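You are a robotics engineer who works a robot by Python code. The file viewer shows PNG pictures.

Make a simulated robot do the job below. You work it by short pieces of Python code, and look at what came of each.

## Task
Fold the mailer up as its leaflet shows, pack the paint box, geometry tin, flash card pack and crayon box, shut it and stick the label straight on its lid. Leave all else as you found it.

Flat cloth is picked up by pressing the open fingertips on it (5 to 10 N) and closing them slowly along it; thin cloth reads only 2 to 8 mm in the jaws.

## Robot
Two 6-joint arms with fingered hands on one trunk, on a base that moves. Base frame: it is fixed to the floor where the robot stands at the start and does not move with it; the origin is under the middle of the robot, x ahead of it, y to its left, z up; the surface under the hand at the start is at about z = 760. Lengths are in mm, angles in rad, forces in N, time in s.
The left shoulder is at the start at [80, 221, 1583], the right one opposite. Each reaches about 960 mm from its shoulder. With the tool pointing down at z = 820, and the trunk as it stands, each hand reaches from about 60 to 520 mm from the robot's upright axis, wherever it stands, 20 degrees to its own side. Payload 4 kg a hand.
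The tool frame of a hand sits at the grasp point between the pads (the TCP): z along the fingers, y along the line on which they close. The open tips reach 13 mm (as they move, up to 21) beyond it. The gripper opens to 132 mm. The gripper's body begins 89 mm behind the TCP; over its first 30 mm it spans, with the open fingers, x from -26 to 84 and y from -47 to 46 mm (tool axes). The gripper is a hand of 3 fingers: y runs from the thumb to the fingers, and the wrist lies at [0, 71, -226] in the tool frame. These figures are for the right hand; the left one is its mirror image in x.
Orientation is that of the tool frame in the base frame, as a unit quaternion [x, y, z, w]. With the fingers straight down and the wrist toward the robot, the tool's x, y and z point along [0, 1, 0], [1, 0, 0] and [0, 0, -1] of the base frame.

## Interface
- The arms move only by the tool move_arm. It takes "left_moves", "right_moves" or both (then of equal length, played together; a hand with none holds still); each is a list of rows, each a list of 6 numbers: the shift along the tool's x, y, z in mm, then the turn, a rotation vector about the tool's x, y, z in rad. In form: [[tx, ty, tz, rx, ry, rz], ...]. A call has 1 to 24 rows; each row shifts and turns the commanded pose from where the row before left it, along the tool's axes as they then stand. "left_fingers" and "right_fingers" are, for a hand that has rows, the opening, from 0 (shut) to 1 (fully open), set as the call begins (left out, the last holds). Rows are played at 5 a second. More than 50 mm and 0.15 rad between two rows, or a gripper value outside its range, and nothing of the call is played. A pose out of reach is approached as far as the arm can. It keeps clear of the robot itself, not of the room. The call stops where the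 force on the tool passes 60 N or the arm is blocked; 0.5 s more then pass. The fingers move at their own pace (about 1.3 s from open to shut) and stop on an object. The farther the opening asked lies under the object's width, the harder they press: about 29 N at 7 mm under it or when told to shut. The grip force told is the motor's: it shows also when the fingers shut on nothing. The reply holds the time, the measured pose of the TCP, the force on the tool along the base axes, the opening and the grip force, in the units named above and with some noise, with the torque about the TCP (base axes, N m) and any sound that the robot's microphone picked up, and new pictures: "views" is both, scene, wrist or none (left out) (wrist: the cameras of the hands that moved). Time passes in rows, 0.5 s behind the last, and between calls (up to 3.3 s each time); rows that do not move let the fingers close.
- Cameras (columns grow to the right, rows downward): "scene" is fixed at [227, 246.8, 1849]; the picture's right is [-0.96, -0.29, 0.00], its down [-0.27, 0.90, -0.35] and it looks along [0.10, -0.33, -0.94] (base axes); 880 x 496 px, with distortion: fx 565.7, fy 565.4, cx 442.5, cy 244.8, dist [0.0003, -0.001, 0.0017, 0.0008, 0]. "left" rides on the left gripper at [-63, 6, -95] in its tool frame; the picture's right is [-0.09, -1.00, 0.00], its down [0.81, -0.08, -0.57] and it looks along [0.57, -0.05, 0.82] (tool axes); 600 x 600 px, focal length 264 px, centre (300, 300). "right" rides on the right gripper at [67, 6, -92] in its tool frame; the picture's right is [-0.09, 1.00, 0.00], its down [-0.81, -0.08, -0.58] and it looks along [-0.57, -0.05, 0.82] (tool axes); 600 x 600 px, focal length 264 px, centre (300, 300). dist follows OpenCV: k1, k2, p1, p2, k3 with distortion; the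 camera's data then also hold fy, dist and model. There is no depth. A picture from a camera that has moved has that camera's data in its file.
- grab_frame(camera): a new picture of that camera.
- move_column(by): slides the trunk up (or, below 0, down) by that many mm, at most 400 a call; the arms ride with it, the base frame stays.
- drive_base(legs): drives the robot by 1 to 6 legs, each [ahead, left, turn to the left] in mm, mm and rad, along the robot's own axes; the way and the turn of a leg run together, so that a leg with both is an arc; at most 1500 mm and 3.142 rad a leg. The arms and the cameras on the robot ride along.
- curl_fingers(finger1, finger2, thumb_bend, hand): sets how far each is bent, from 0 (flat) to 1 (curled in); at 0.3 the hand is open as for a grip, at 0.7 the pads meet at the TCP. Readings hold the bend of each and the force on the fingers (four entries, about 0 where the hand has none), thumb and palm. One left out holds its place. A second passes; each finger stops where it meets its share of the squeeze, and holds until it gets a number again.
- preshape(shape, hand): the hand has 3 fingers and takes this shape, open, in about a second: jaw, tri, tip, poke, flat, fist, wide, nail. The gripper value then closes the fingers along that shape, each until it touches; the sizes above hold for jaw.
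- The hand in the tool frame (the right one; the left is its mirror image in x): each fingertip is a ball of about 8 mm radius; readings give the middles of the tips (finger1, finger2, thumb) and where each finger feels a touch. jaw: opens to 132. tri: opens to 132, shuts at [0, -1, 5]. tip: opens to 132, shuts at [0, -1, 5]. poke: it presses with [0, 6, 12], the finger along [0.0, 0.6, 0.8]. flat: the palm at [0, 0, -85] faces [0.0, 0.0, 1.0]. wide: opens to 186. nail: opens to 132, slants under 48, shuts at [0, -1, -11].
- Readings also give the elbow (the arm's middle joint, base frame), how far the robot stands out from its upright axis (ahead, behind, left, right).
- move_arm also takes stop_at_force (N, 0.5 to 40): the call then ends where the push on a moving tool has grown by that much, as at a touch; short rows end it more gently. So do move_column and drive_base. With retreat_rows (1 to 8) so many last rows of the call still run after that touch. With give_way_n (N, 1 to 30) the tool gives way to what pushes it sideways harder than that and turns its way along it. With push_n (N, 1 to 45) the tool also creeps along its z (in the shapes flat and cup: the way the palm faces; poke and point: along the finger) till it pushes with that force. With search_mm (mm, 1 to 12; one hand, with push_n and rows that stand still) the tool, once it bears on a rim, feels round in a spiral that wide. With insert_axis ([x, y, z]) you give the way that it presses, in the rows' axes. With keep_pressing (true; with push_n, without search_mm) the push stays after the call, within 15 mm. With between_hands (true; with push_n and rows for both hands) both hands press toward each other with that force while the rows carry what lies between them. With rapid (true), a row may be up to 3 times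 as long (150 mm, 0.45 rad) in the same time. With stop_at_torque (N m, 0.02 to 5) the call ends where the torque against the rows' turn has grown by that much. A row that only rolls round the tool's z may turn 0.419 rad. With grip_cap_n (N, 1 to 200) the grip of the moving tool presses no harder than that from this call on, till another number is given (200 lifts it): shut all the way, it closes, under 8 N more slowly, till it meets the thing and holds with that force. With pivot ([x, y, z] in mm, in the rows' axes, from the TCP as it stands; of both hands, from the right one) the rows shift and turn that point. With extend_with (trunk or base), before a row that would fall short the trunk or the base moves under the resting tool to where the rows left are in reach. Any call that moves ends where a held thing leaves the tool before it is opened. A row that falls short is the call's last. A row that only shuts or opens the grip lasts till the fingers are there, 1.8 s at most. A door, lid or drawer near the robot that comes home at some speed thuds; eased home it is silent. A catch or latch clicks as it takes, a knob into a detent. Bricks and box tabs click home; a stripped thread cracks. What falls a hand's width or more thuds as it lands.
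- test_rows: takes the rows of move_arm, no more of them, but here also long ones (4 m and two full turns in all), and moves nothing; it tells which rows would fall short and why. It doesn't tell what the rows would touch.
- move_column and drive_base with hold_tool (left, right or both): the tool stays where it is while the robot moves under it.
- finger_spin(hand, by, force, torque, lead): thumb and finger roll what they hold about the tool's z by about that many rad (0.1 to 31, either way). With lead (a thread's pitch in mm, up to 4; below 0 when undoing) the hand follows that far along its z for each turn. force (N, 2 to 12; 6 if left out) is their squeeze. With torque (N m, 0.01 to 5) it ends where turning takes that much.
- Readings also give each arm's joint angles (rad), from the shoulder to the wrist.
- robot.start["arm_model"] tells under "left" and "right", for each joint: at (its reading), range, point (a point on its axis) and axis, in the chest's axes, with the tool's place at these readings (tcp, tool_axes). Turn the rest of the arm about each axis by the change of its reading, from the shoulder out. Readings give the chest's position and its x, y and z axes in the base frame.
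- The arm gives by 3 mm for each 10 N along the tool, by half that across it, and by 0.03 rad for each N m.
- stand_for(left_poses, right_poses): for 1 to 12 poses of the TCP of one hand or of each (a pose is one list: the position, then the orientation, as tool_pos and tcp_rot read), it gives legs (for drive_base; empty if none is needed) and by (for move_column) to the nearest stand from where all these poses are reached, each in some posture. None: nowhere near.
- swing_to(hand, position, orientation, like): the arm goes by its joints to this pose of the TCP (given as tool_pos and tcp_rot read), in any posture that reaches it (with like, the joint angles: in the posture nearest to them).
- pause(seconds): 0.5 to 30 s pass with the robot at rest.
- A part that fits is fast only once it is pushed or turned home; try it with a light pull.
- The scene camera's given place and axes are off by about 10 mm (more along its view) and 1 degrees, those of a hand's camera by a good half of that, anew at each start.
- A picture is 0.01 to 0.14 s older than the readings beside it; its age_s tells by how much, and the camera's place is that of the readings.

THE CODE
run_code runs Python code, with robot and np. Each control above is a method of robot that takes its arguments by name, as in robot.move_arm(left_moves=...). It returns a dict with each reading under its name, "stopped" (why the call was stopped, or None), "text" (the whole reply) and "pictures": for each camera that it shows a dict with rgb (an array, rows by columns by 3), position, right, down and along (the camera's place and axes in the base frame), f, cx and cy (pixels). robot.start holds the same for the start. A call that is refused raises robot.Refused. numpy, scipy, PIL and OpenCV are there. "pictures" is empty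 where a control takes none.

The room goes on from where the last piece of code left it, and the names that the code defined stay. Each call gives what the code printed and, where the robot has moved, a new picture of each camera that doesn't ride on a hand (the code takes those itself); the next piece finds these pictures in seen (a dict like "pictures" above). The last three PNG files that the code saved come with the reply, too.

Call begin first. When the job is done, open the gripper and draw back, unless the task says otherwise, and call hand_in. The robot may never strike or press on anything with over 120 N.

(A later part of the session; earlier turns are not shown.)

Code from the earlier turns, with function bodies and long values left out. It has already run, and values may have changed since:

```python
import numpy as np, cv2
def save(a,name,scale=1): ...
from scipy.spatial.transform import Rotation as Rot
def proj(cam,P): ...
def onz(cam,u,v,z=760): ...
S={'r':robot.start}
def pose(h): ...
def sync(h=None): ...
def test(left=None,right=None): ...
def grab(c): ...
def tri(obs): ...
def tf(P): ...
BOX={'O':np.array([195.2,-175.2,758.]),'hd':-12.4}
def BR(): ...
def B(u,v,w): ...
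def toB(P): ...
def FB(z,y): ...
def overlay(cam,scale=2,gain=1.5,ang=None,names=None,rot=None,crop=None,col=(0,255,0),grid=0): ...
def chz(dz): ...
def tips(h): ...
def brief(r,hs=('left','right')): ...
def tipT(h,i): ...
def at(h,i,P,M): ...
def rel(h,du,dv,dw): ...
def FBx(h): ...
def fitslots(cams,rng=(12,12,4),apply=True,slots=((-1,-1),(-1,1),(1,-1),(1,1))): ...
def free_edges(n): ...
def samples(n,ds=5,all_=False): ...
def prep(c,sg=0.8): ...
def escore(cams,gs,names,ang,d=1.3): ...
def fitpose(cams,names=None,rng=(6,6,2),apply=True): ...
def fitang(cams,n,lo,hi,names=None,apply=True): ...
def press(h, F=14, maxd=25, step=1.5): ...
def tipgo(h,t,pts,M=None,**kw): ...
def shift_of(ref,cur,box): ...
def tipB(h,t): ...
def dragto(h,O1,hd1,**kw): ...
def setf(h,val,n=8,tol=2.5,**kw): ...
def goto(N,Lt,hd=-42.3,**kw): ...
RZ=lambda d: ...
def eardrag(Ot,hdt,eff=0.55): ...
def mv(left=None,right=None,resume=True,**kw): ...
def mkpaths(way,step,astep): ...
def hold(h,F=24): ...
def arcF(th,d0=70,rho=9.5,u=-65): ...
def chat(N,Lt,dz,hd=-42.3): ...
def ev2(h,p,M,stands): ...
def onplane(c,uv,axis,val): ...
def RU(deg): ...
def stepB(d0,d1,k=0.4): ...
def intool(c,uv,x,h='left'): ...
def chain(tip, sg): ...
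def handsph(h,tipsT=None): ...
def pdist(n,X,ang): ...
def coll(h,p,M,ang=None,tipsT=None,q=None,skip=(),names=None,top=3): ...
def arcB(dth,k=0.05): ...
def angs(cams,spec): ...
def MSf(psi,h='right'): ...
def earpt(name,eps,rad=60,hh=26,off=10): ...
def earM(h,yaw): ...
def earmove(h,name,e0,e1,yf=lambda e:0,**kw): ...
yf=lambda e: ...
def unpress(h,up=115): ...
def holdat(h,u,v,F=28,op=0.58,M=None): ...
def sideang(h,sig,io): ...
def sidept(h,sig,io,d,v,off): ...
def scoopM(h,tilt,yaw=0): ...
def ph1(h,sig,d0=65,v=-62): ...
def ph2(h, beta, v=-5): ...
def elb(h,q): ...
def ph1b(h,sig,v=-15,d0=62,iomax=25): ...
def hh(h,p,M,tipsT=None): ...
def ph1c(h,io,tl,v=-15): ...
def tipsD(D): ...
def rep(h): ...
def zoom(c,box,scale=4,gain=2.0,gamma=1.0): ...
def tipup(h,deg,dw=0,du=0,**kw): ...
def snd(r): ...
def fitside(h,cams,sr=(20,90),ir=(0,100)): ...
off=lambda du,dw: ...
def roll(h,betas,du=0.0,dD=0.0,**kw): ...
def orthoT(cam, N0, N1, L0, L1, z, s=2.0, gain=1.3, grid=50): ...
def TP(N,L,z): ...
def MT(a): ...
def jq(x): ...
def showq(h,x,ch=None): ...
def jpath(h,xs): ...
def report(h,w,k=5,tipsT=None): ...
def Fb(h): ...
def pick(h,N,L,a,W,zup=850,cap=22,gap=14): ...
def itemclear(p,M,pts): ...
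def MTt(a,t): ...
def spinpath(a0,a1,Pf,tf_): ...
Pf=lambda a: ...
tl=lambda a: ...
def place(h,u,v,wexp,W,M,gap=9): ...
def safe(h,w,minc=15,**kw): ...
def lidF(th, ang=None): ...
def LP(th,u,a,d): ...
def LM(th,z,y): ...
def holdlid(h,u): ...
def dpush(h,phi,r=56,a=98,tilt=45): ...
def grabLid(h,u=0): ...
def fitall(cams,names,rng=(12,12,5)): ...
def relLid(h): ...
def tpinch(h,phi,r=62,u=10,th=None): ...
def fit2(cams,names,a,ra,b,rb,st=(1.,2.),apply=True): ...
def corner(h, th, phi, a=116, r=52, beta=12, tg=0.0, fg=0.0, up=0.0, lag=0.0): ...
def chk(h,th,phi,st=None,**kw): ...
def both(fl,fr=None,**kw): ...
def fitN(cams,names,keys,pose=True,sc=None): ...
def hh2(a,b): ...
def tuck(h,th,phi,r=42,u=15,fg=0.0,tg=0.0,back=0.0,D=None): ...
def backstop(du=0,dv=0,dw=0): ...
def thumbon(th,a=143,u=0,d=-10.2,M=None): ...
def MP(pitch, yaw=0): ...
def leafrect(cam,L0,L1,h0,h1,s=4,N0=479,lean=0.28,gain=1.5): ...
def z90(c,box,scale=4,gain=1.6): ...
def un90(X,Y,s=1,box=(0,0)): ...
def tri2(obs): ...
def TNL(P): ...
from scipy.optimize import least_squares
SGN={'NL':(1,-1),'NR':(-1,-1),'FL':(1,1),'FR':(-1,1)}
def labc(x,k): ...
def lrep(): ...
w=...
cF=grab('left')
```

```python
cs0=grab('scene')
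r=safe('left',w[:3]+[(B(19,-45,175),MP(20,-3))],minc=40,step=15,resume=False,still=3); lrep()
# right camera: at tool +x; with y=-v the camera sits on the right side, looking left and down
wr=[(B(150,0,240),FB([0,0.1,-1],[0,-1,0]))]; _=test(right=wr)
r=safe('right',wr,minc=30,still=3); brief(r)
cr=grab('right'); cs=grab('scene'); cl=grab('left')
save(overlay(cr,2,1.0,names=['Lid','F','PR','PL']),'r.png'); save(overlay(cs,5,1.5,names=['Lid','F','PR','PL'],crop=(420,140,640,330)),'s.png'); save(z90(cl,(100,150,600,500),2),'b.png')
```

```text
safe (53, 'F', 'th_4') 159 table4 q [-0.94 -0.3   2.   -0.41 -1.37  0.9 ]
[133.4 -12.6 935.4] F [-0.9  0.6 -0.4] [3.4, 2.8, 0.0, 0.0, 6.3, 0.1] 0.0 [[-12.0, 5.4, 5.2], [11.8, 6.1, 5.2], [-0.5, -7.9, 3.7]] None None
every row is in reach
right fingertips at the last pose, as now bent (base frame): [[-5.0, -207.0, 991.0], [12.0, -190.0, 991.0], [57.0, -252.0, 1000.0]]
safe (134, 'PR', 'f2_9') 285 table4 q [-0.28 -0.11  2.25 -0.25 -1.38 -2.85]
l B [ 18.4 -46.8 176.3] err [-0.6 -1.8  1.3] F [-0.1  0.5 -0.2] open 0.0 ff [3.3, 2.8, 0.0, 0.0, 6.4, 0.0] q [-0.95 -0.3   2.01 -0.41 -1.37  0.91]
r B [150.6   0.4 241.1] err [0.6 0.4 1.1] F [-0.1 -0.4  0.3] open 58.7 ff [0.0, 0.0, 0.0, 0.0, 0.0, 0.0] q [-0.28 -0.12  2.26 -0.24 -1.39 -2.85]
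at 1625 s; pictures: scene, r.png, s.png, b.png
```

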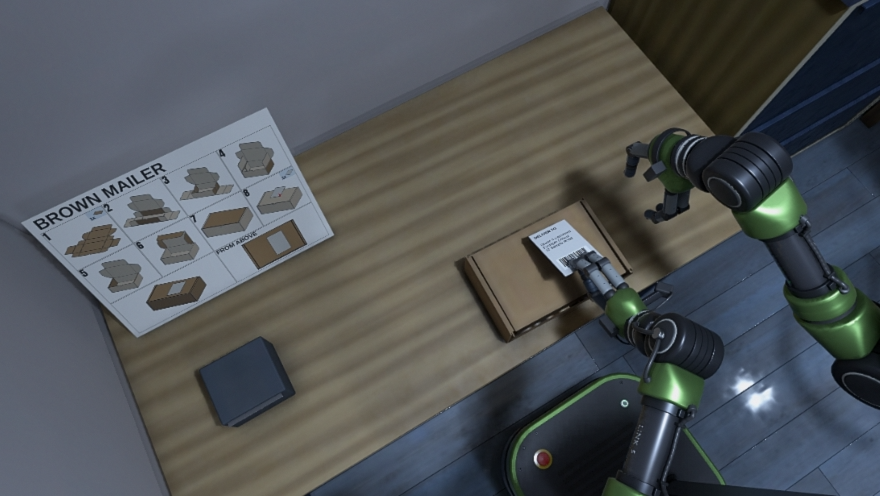

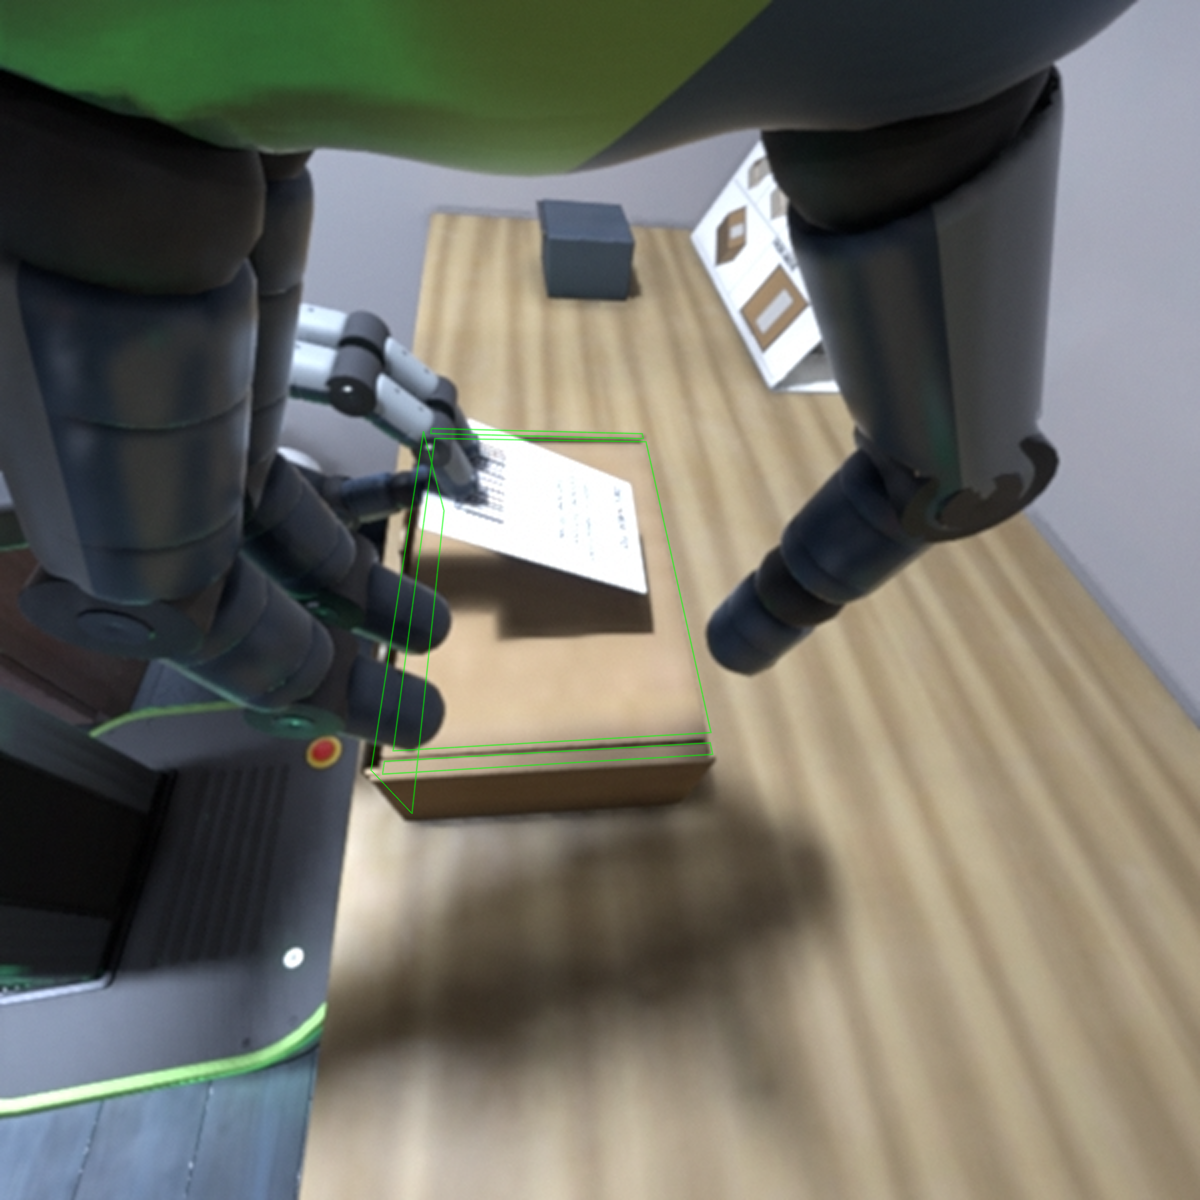

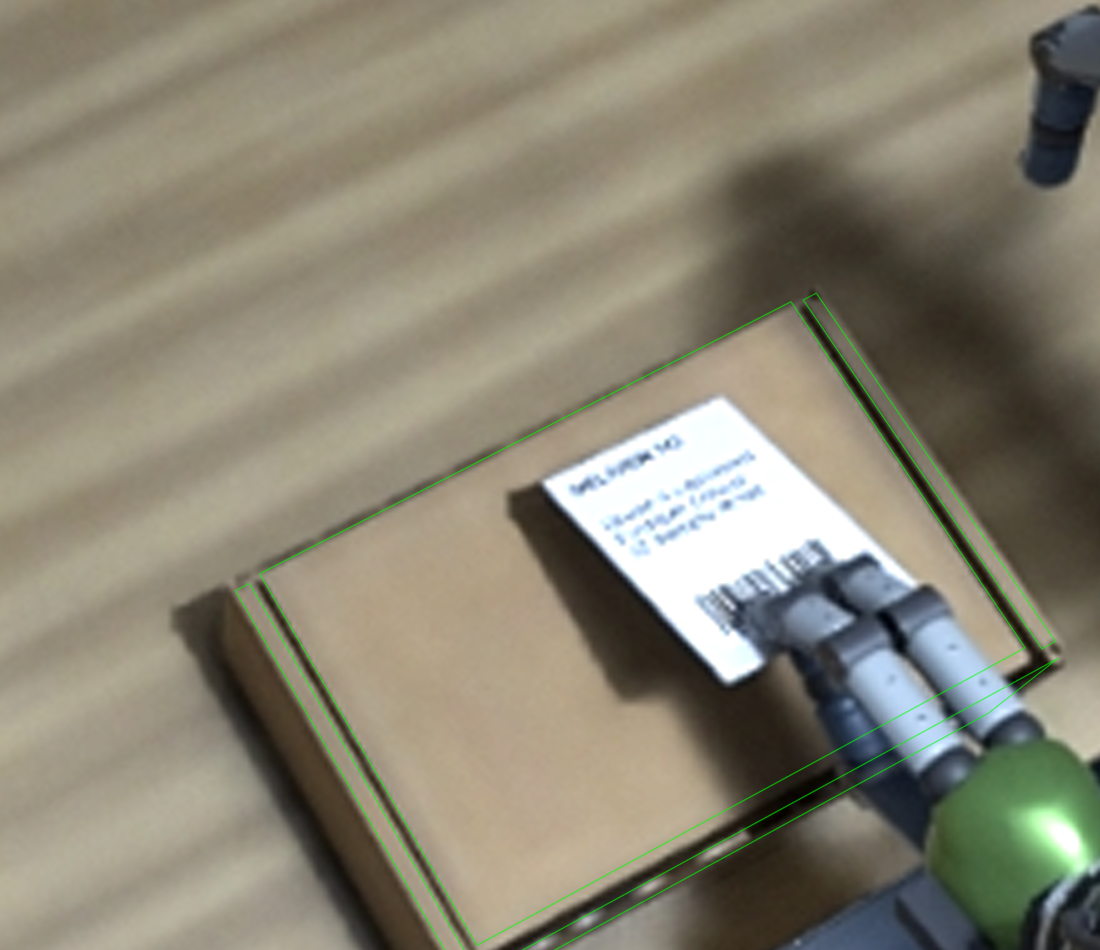

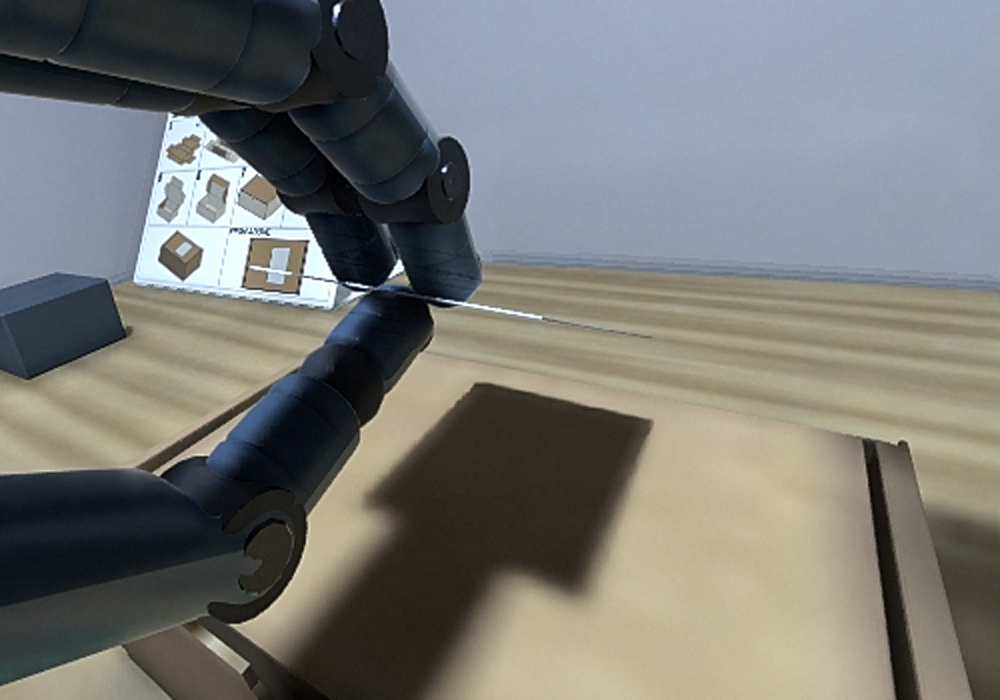

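```python
def orthoB(cam,w=86,s=3,U=150,V=105,gain=1.2):
    us=np.arange(-U,U,1/s); vs=np.arange(V,-V,-1/s); UU,VV=np.meshgrid(us,vs)
    P=BOX['O']+np.stack([UU,VV,w+0*UU],-1)@BR().T
    uv=proj(cam,P.reshape(-1,3)).reshape(P.shape[0],P.shape[1],2).astype(np.float32)
    im=cv2.remap(np.clip(cam['rgb']*float(gain),0,255).astype(np.uint8),uv[...,0],uv[...,1],cv2.INTER_CUBIC)
    im[((P-cam['position'])@cam['along'])<10]=0
    return im,us,vs
def seams(cam,w=85):
    im,us,vs=orthoB(cam,w); g=cv2.GaussianBlur(im.astype(float).mean(2),(0,0),1.5); out=[]
    for sg in (-1,1):
        idx=np.where((us*sg>111)&(us*sg<125))[0]; P=[]
        for i in np.where(np.abs(vs)<66)[0][::3]:
            row=g[i,idx]; k=row.argmin()
            if 0<k<len(idx)-1 and row.max()-row[k]>15: P.append((vs[i],us[idx[k]]))
        if len(P)>30:
            P=np.array(P); c=np.polyfit(P[:,0],P[:,1],1)
            for _ in range(3):
                ok=np.abs(np.polyval(c,P[:,0])-P[:,1])<1.0; c=np.polyfit(P[ok,0],P[ok,1],1)
            out.append((round(float(c[1]),1),round(float(np.degrees(np.arctan(c[0]))),2),int(ok.sum())))
        else: out.append(None)
    return out
for c in (cs0,cs,cr,cl): print(c['h'],seams(c))
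def gridB(im,us,vs,marks=True):
    im=im.copy(); s=1/(us[1]-us[0]); X=lambda u:int(round((u-us[0])*s)); Y=lambda v:int(round((vs[0]-v)*s)); ov=im.copy()
    cv2.rectangle(ov,(X(-129),Y(83)),(X(129),Y(-83)),(0,255,0),1); cv2.rectangle(ov,(X(18.7-38),Y(-1+56.5)),(X(18.7+38),Y(-1-56.5)),(255,0,0),1)
    return cv2.addWeighted(ov,0.6,im,0.4,0)
save(np.vstack([gridB(*orthoB(cs0,gain=1.5)),gridB(*orthoB(cr,gain=1.0))]),'o.png')
def un180(X,Y,s=2): return 599-((np.array([X,Y])+0.5)/s-0.5)
def unS(X,Y,s,o): return (np.array([X,Y])+0.5)/s-0.5+np.array(o)
def labP(x,k):  # x: centre of the far edge (u,v,w), yaw (left +), pitch down, roll ; box frame
    R_=Rot.from_euler('ZXY',[x[3],-x[4],x[5]],degrees=True).as_matrix()
    return B(*(np.array(x[:3])+R_@np.array([-SGN[k][0]*38,(SGN[k][1]-1)*56.5,0])))
def fitlab(obs):
    f=least_squares(lambda x:np.concatenate([proj(c,labP(x,k)[None])[0]-uv for c,k,uv in obs]),[19,50,130,0,25,0]); print('label far-edge centre,yaw,pitch,roll',f.x.round(1),'res',np.abs(f.fun).max().round(1)); return f.x
oR=[(cr,'NL',un180(470,419)),(cr,'NR',un180(419,528)),(cr,'FL',un180(631,483)),(cr,'FR',un180(646,594))]
oS=[(cs,'NL',unS(727,686,5,(420,140))),(cs,'FL',unS(541,482,5,(420,140))),(cs,'FR',unS(722,396,5,(420,140)))]
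oL=[(cl,'NL',un90(248,267,2,(100,150))),(cl,'NR',un90(543,318,2,(100,150))),(cl,'FR',un90(652,337,2,(100,150)))]
for o in (oR+oS+oL,oR+oL,oR+oS,oS+oL): x=fitlab(o)
xl=fitlab(oR+oS+oL); p,M=pose('left')
for k in SGN: print(k,(M.T@(labP(xl,k)-p)).round(1))
```

```text
scene [(-119.3, 0.3, 132), (118.9, 0.47, 132)]
scene [(-119.3, 0.31, 132), (119.0, 0.55, 132)]
right [(-116.4, -0.62, 77), (121.2, 0.13, 124)]
left [(-120.7, -2.57, 55), (118.3, 0.88, 117)]
label far-edge centre,yaw,pitch,roll [ 18.1  51.  128.8  -0.8  26.4   1.8] res 12.0
label far-edge centre,yaw,pitch,roll [ 18.1  51.5 128.7  -1.   26.4   1.8] res 11.4
label far-edge centre,yaw,pitch,roll [ 19.2  52.4 124.6  -3.   23.6   3.1] res 9.7
label far-edge centre,yaw,pitch,roll [ 16.7  48.8 131.8   0.5  25.9   2.7] res 0.9
label far-edge centre,yaw,pitch,roll [ 18.1  51.  128.8  -0.8  26.4   1.8] res 12.0
NL [39.7  2.9 -3.2]
NR [-36.3   0.   -4.9]
FL [ 37.7 -10.  109. ]
FR [-38.2 -12.8 107.4]
at 1625 s; pictures: o.png
```

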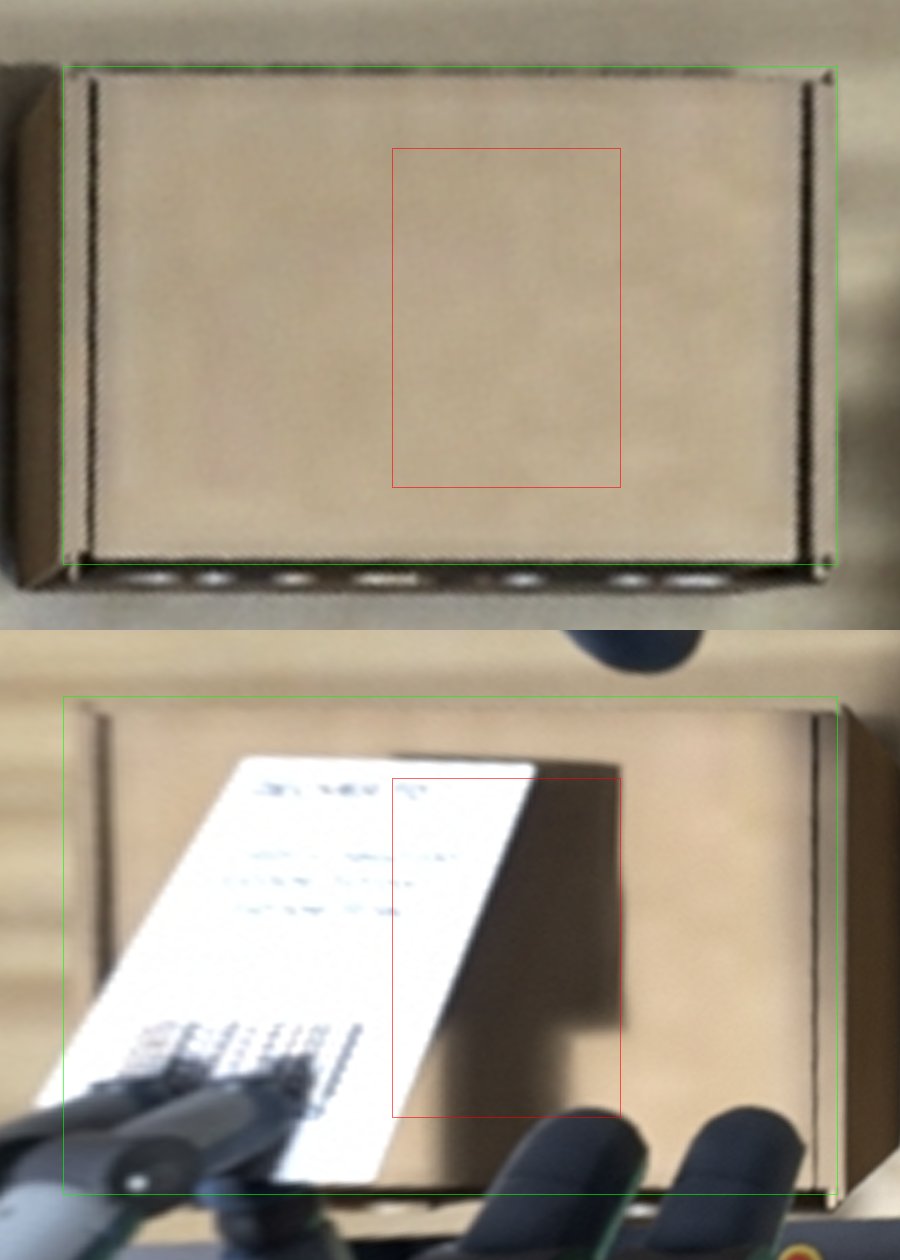

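```python
BOX['O']=BOX['O']+BR()@np.array([0,-3.,0]); BOX['hd']=BOX['hd']-0.45
for o in (oR[1:]+oL,oR[1:]+oS,oS+oL): x=fitlab(o)
xl=fitlab(oR[1:]+oS+oL); p,M=pose('left')
for k in SGN: print(k,(M.T@(labP(xl,k)-p)).round(1))
def labT(x):
    R_=BR()@Rot.from_euler('ZXY',[x[3],-x[4],x[5]],degrees=True).as_matrix(); return B(*x[:3]),R_
def setgrip(x):
    global GR
    p,M=pose('left'); o,R_=labT(x); GR=(R_.T@(p-o),R_.T@M)
def handfor(x):
    o,R_=labT(x); return o+R_@GR[0],R_@GR[1]
setgrip(xl)
for pt in (16,18,20,22,25):
    pp,MM=handfor([18.7,55.5,85.5,0,pt,0]); print(pt,toB(pp).round(1),coll('left',pp,MM,top=2),coll('left',pp,MM,top=2,tipsT=[[-12,15,5],[12,15,5],[0,-15,4]]))
```

```text
label far-edge centre,yaw,pitch,roll [ 17.7  51.5 131.1   0.4  26.2   2.7] res 5.2
label far-edge centre,yaw,pitch,roll [ 18.4  52.3 128.6   0.3  24.4   3.5] res 1.0
label far-edge centre,yaw,pitch,roll [ 16.3  52.  131.8   0.9  25.9   2.7] res 0.9
label far-edge centre,yaw,pitch,roll [ 17.5  51.6 131.    0.5  26.2   2.7] res 5.2
NL [38.3  4.1 -7. ]
NR [-37.6   0.4  -7.6]
FL [ 37.9  -8.3 105.3]
FR [-38.  -11.9 104.7]
16 [ 19.1 -46.3 113.2] [(-9, 'F', 'th_5'), (-6, 'Lid', 'th_6')] [(-10, 'F', 'th_5'), (-10, 'Lid', 'th_6')]
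18 [ 19.1 -45.2 116.8] [(-7, 'F', 'th_4'), (-4, 'Lid', 'th_5')] [(-10, 'F', 'th_5'), (-7, 'Lid', 'th_6')]
20 [ 19.1 -44.1 120.3] [(-5, 'F', 'th_4'), (-1, 'Lid', 'th_5')] [(-6, 'F', 'th_5'), (-3, 'Lid', 'th_6')]
22 [ 19.1 -42.8 123.7] [(-2, 'F', 'th_4'), (3, 'Lid', 'th_5')] [(-3, 'F', 'th_4'), (1, 'Lid', 'th_5')]
25 [ 19.1 -40.7 128.8] [(5, 'F', 'th_4'), (9, 'Lid', 'th_4')] [(3, 'F', 'th_4'), (6, 'Lid', 'th_5')]
at 1625 s; pictures: none, as the robot has not moved
```

```python
for pt in (28,30):
    pp,MM=handfor([18.7,55.5,85.5,0,pt,0]); print(pt,toB(pp).round(1),coll('left',pp,MM,top=2),coll('left',pp,MM,top=2,tipsT=[[-12,15,5],[12,15,5],[0,-15,4]]))
r=mv(left=[handfor([18.7,55.5,115,0,29,0]),handfor([18.7,55.5,96,0,29,0])],step=6,astep=0.03,still=4,resume=False); lrep()
wr=[(B(110,30,190),FB([0,0.0,-1],[0,-1,0]))]; _=test(right=wr)
r=safe('right',wr,minc=30,still=3); brief(r)
cr=grab('right'); cs=grab('scene'); cl=grab('left')
save(zoom(cr,(150,150,450,450),4,0.9),'r.png'); save(zoom(cs,(470,180,640,310),6,1.3),'s.png'); save(z90(cl,(150,220,500,420),4),'b.png')
```

```text
28 [ 19.1 -38.3 133.8] [(13, 'F', 'th_4'), (14, 'Lid', 'th_4')] [(10, 'F', 'th_4'), (13, 'Lid', 'th_5')]
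30 [ 19.1 -36.5 137. ] [(18, 'F', 'th_4'), (18, 'Lid', 'th_4')] [(15, 'F', 'th_4'), (17, 'Lid', 'th_4')]
l B [ 17.  -39.9 146.6] err [-2.1 -2.5  0.7] F [0.3 0.  0.2] open 0.0 ff [3.5, 2.9, 0.1, 0.1, 6.3, 0.0] q [-0.9  -0.29  1.94 -0.34 -1.31  0.9 ]
[137.3 -10.9 905.6] F [0.3 0.  0.2] [3.5, 2.9, 0.1, 0.1, 6.3, 0.0] 0.0 [[-12.0, 5.4, 5.2], [11.8, 6.1, 5.2], [-0.5, -7.9, 3.7]] None None
every row is in reach
right fingertips at the last pose, as now bent (base frame): [[42.0, -196.0, 945.0], [59.0, -180.0, 945.0], [103.0, -243.0, 946.0]]
safe (92, 'Lid', 'f2_9') 246 table4 q [-0.34 -0.    2.01 -0.27 -1.36 -2.76]
l B [ 17.  -40.2 146.9] err [-2.1 -2.8  1. ] F [-0.1  0.6  0. ] open 0.0 ff [3.3, 2.9, 0.0, 0.0, 6.3, 0.0] q [-0.91 -0.29  1.94 -0.34 -1.31  0.91]
r B [108.3  29.4 191.9] err [-1.7 -0.6  1.9] F [-0.1 -0.3  0.3] open 58.7 ff [0.0, 0.1, 0.1, 0.0, 0.1, 0.0] q [-0.35 -0.    2.02 -0.26 -1.37 -2.76]
at 1629 s; pictures: scene, r.png, s.png, b.png
```

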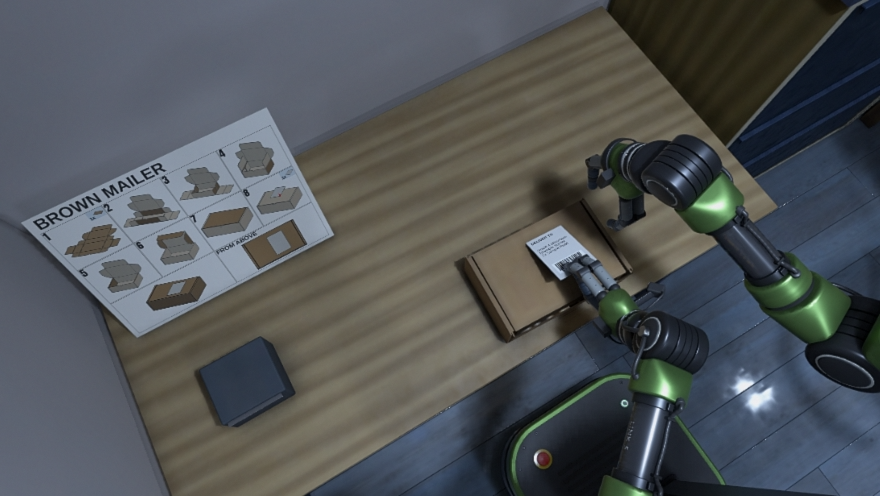

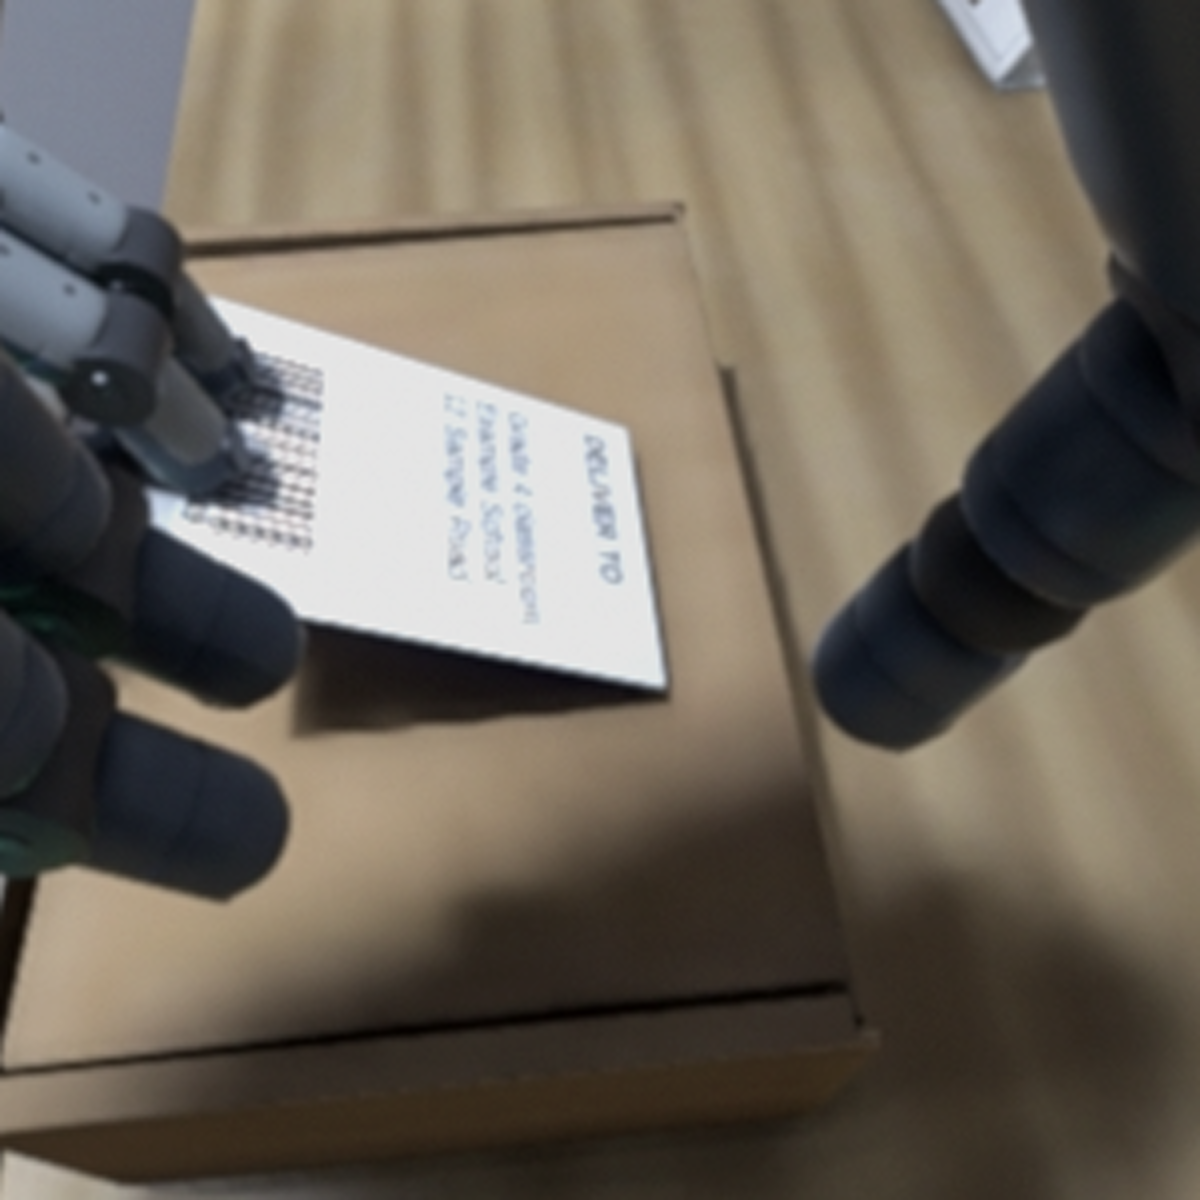

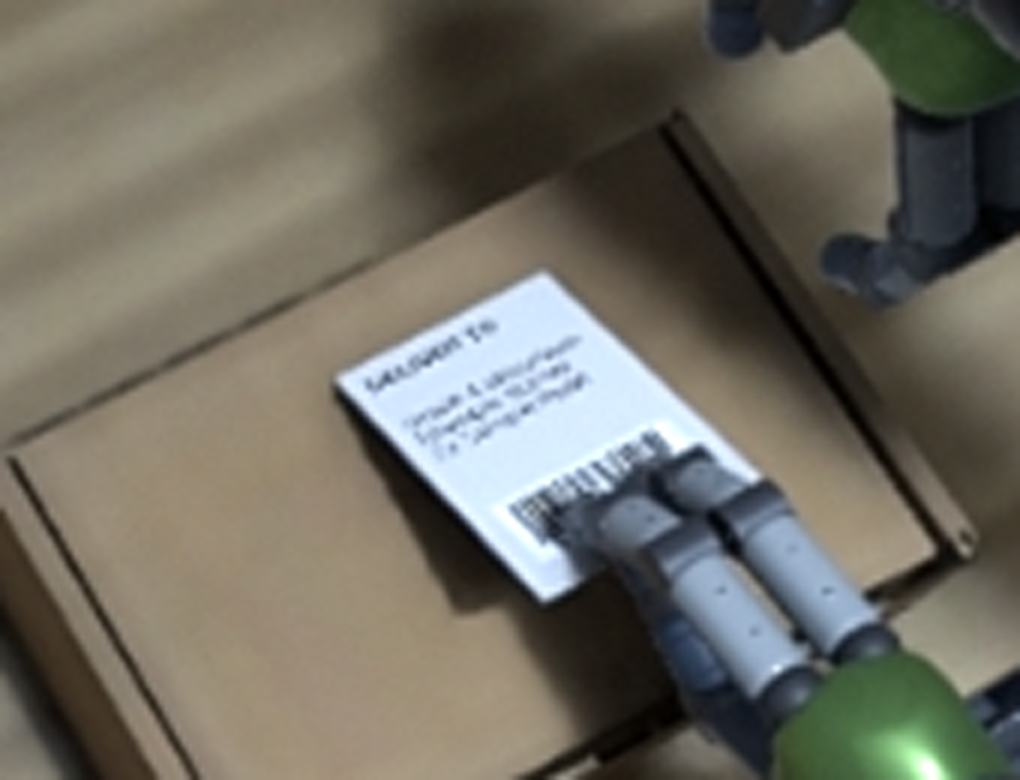

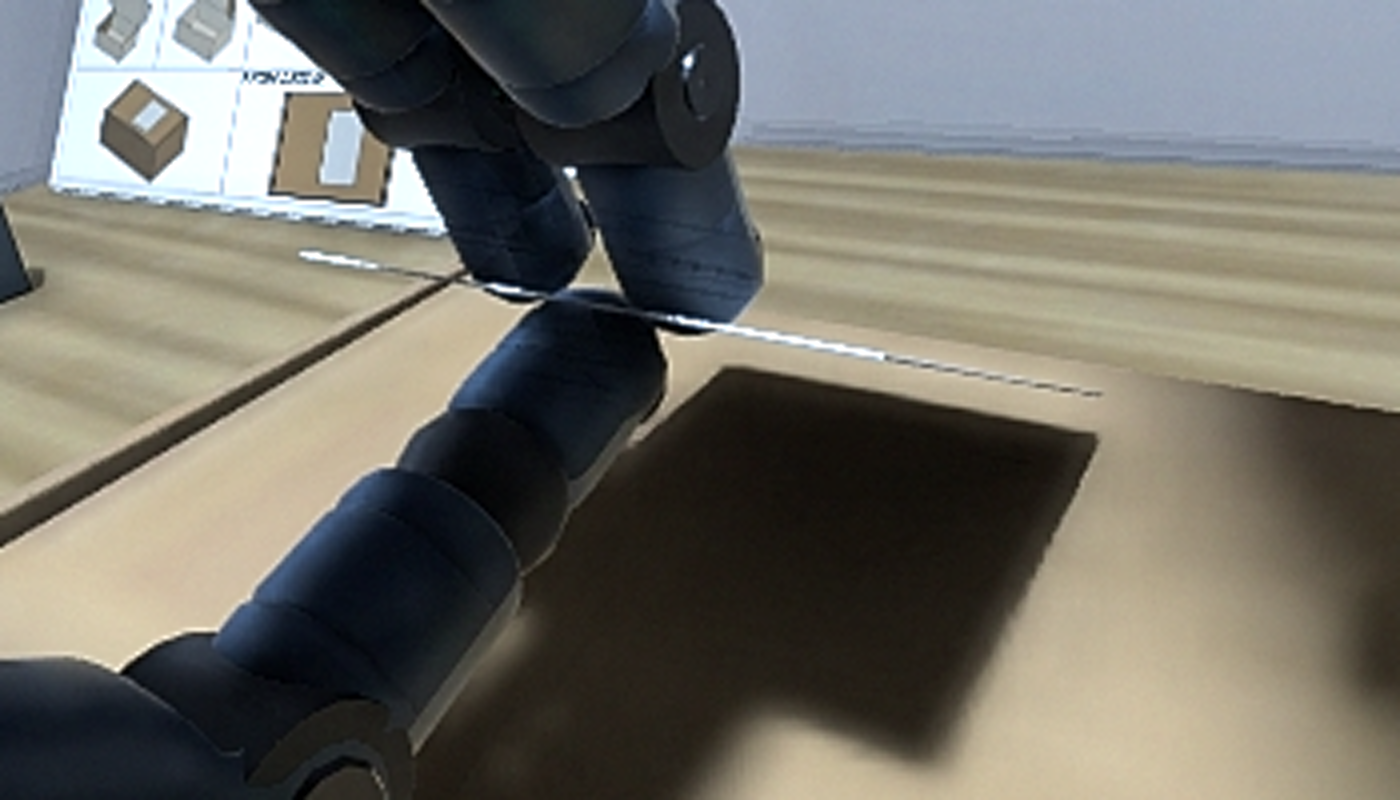

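```python
def un180z(X,Y,s,o): return 599-((np.array([X,Y])+0.5)/s-0.5+np.array(o))
oR=[(cr,'FL',un180z(628,425,4,(150,150))),(cr,'FR',un180z(667,690,4,(150,150)))]
oS=[(cs,'NL',unS(541,604,6,(470,180))),(cs,'FL',unS(333,378,6,(470,180))),(cs,'FR',unS(543,269,6,(470,180)))]
oL=[(cl,'NL',un90(298,254,4,(150,220))),(cl,'NR',un90(886,357,4,(150,220))),(cl,'FR',un90(1102,394,4,(150,220)))]
for o in (oR+oL,oR+oS,oS+oL,oR+oS+oL): x=fitlab(o)
for c in (cs,cr): print(c['h'],seams(c))
for c,k,uv in oR+oS[1:]: print(c['h'],k,toB(onz(c,*uv,759+x[2])).round(1))
for uv in (un180z(684,205,4,(150,150)),un180z(878,1035,4,(150,150)),un180z(846,985,4,(150,150)),un180z(675,217,4,(150,150))): print('box',toB(onz(cr,*uv,759+86)).round(1))
save(np.vstack([gridB(*orthoB(cs,gain=1.3)),gridB(*orthoB(cr,gain=1.0))]),'o.png')
```

```text
label far-edge centre,yaw,pitch,roll [18.  53.2 96.3 -0.6 29.6 -0.5] res 3.6
label far-edge centre,yaw,pitch,roll [18.1 53.8 92.8  0.8 27.5  1.9] res 1.1
label far-edge centre,yaw,pitch,roll [16.4 53.9 97.4  0.3 28.9  0. ] res 0.9
label far-edge centre,yaw,pitch,roll [17.8 53.3 96.2 -0.5 29.5 -0.6] res 3.7
scene [(-119.3, -0.13, 132), (118.9, -0.13, 132)]
right [(-115.7, -1.34, 132), (120.3, -0.5, 132)]
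right FL [-18.2  53.   96.2]
right FR [59.2 53.  96.2]
scene FL [-21.3  53.9  96.2]
scene FR [55.1 54.6 96.2]
box [-122.4   82.5   86. ]
box [129.1  83.5  86. ]
box [119.9  79.7  86. ]
box [-116.4   78.8   86. ]
at 1629 s; pictures: o.png
```

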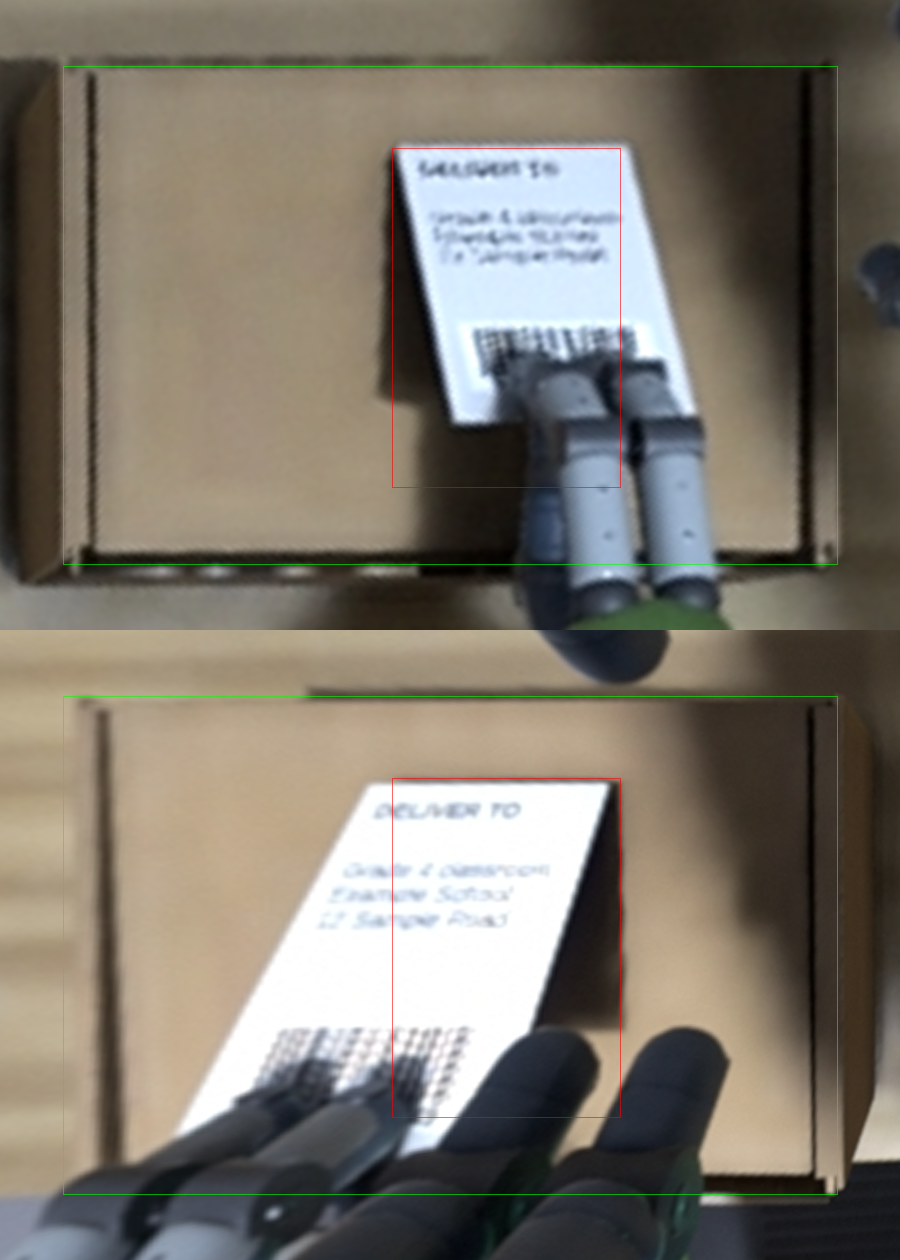

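```python
setf('right',1.0,grip_cap_n=14)
MR=FB([0,0,-1],[0,-1,0]); ft=(np.array(S['r']['right_fingertips'][0])+np.array(S['r']['right_fingertips'][1]))/2; print(ft)
def fpos(u,v,w,M=None):
    M=MR if M is None else M
    return B(u,v,w)-M@ft,M
def handgap(pr,Mr):
    Cl,Rl,nl=handsph('left'); pl,Ml=pose('left'); Xl=pl+Cl@Ml.T
    Cr,Rr_,nr=handsph('right'); Xr=pr+Cr@Mr.T
    D=np.linalg.norm(Xl[:,None]-Xr[None],axis=2)-Rl[:,None]-Rr_[None]; i,j=np.unravel_index(D.argmin(),D.shape); return round(D[i,j]),nl[i],nr[j]
wr=[fpos(90,56,160),fpos(19,54,135)]
for x_ in wr+[fpos(19,52,95)]: print(handgap(*x_))
_=test(right=wr+[fpos(19,52,92)])
setgrip([17.3,53.6,96.2,0,29.2,0])
sync('left')
r=mv(left=[handfor([18.7,55.5,91,0,29.2,0])],step=2,astep=0.03,still=4,rs=False,resume=False); lrep()
cr=grab('right'); cl=grab('left'); save(z90(cl,(150,220,500,420),4),'b.png')
```

```text
fingers right 132.1 0.1 [0.0, 0.0, 0.0, 0.0, 0.0, 0.0]
[-5.000e-02  7.415e+01  6.200e+00]
(86, 'f1_9', 'f2_9')
(72, 'f1_9', 'f1_9')
(76, 'f1_9', 'f1_4')
every row is in reach
right fingertips at the last pose, as now bent (base frame): [[148.0, -176.0, 853.0], [165.0, -159.0, 853.0], [261.0, -274.0, 855.0]]
l B [ 18.2 -37.6 140.2] err [-0.2  0.5 -1.3] F [0.6 0.3 0.3] open 0.0 ff [3.3, 2.9, 0.0, 0.0, 6.2, 0.1] q [-0.9  -0.28  1.92 -0.34 -1.3   0.91]
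[139.6 -12.2 899.2] F [0.6 0.3 0.3] [3.3, 2.9, 0.0, 0.0, 6.2, 0.1] 0.0 [[-12.0, 5.4, 5.2], [11.8, 6.1, 5.2], [-0.5, -7.9, 3.7]] None None
at 1633 s; pictures: scene, b.png
```

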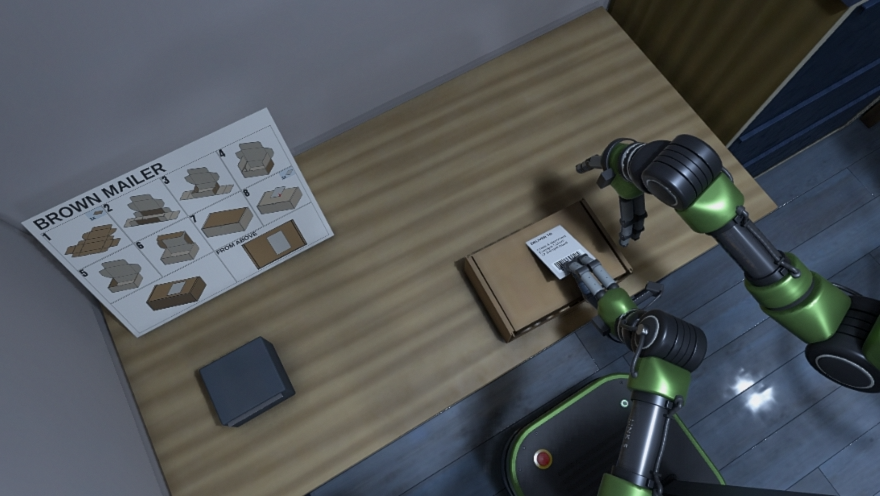

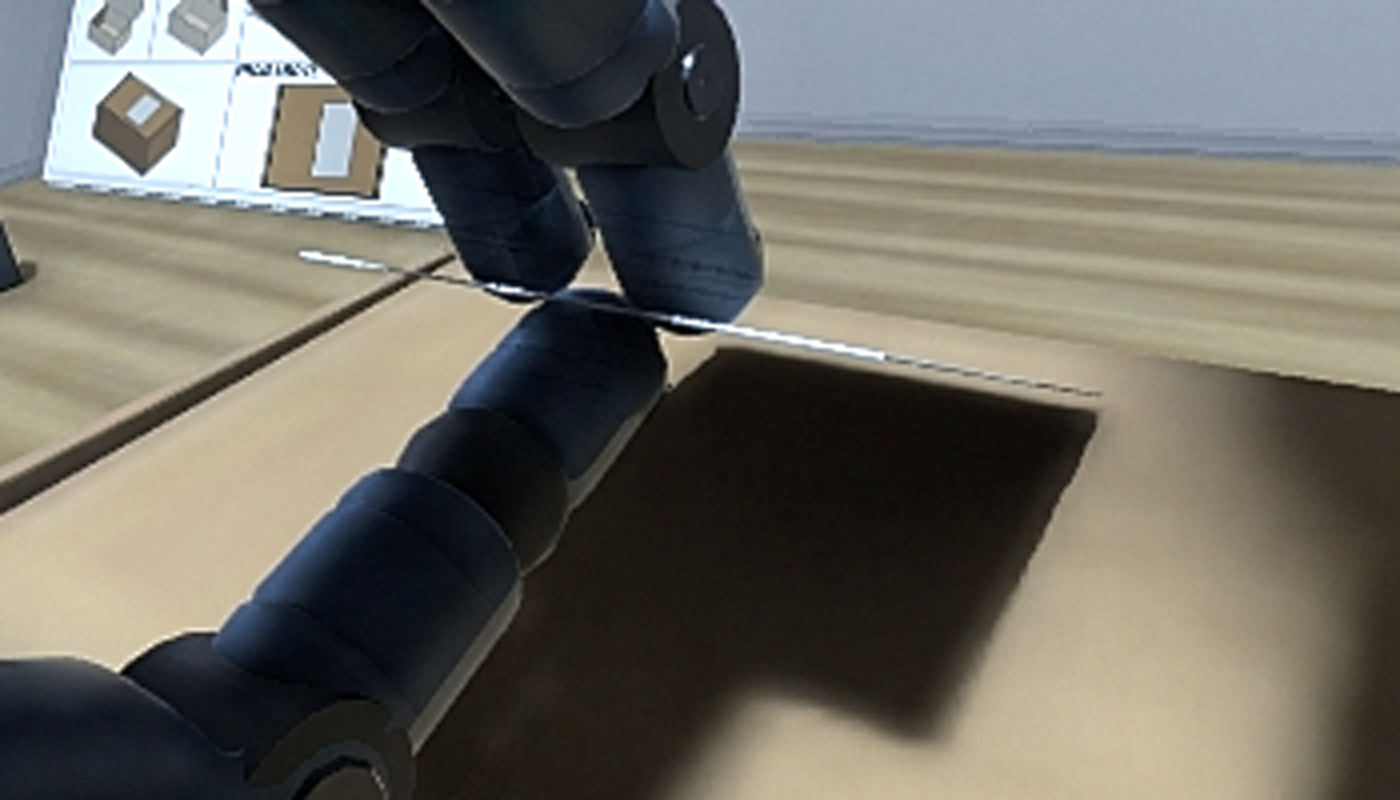

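```python
r=mv(left=[handfor([18.7,55.5,84.5,0,29.2,0])],step=1.5,astep=0.03,still=4,rs=False,resume=False); lrep()
cl=grab('left'); save(z90(cl,(150,220,500,420),4),'b.png')
r=mv(right=wr,step=12,still=3); rep('right')
cr=grab('right'); save(zoom(cr,(50,150,450,450),3,0.9),'r.png')
cs=grab('scene'); save(np.vstack([gridB(*orthoB(cs,gain=1.3)),gridB(*orthoB(cr,gain=1.0))]),'o.png')
```

```text
l B [ 18.5 -36.7 134.9] err [ 0.2  1.4 -0.1] F [-0.5 -0.2 -0.4] open 0.0 ff [3.7, 2.8, 0.1, 0.0, 6.2, 0.0] q [-0.9  -0.29  1.9  -0.34 -1.28  0.91]
[140.5 -12.6 893.9] F [-0.5 -0.2 -0.4] [3.7, 2.8, 0.1, 0.0, 6.2, 0.0] 0.0 [[-12.0, 5.4, 5.2], [11.8, 6.1, 5.2], [-0.5, -7.9, 3.7]] None None
r B [ 18.3 126.8 142.9] err [-0.8 -1.3  1.7] F [0.1 0.  1.2] open 132.1 ff [0.1, 0.0, 0.1, 0.1, 0.1, 0.1] q [-0.44  0.3   1.49 -0.34 -1.17 -2.6 ]
tips [array([ 30.1,  52.6, 136.9]), array([  6.6,  52.8, 136.6]), array([ 18. , 201.9, 138.4])] F [0.1 0.  1.2] [0.1, 0.0, 0.1, 0.1, 0.1, 0.1] op 132.1 | other [ 1.  -0.5 -0.3]
at 1639 s; pictures: scene, b.png, r.png, o.png
```

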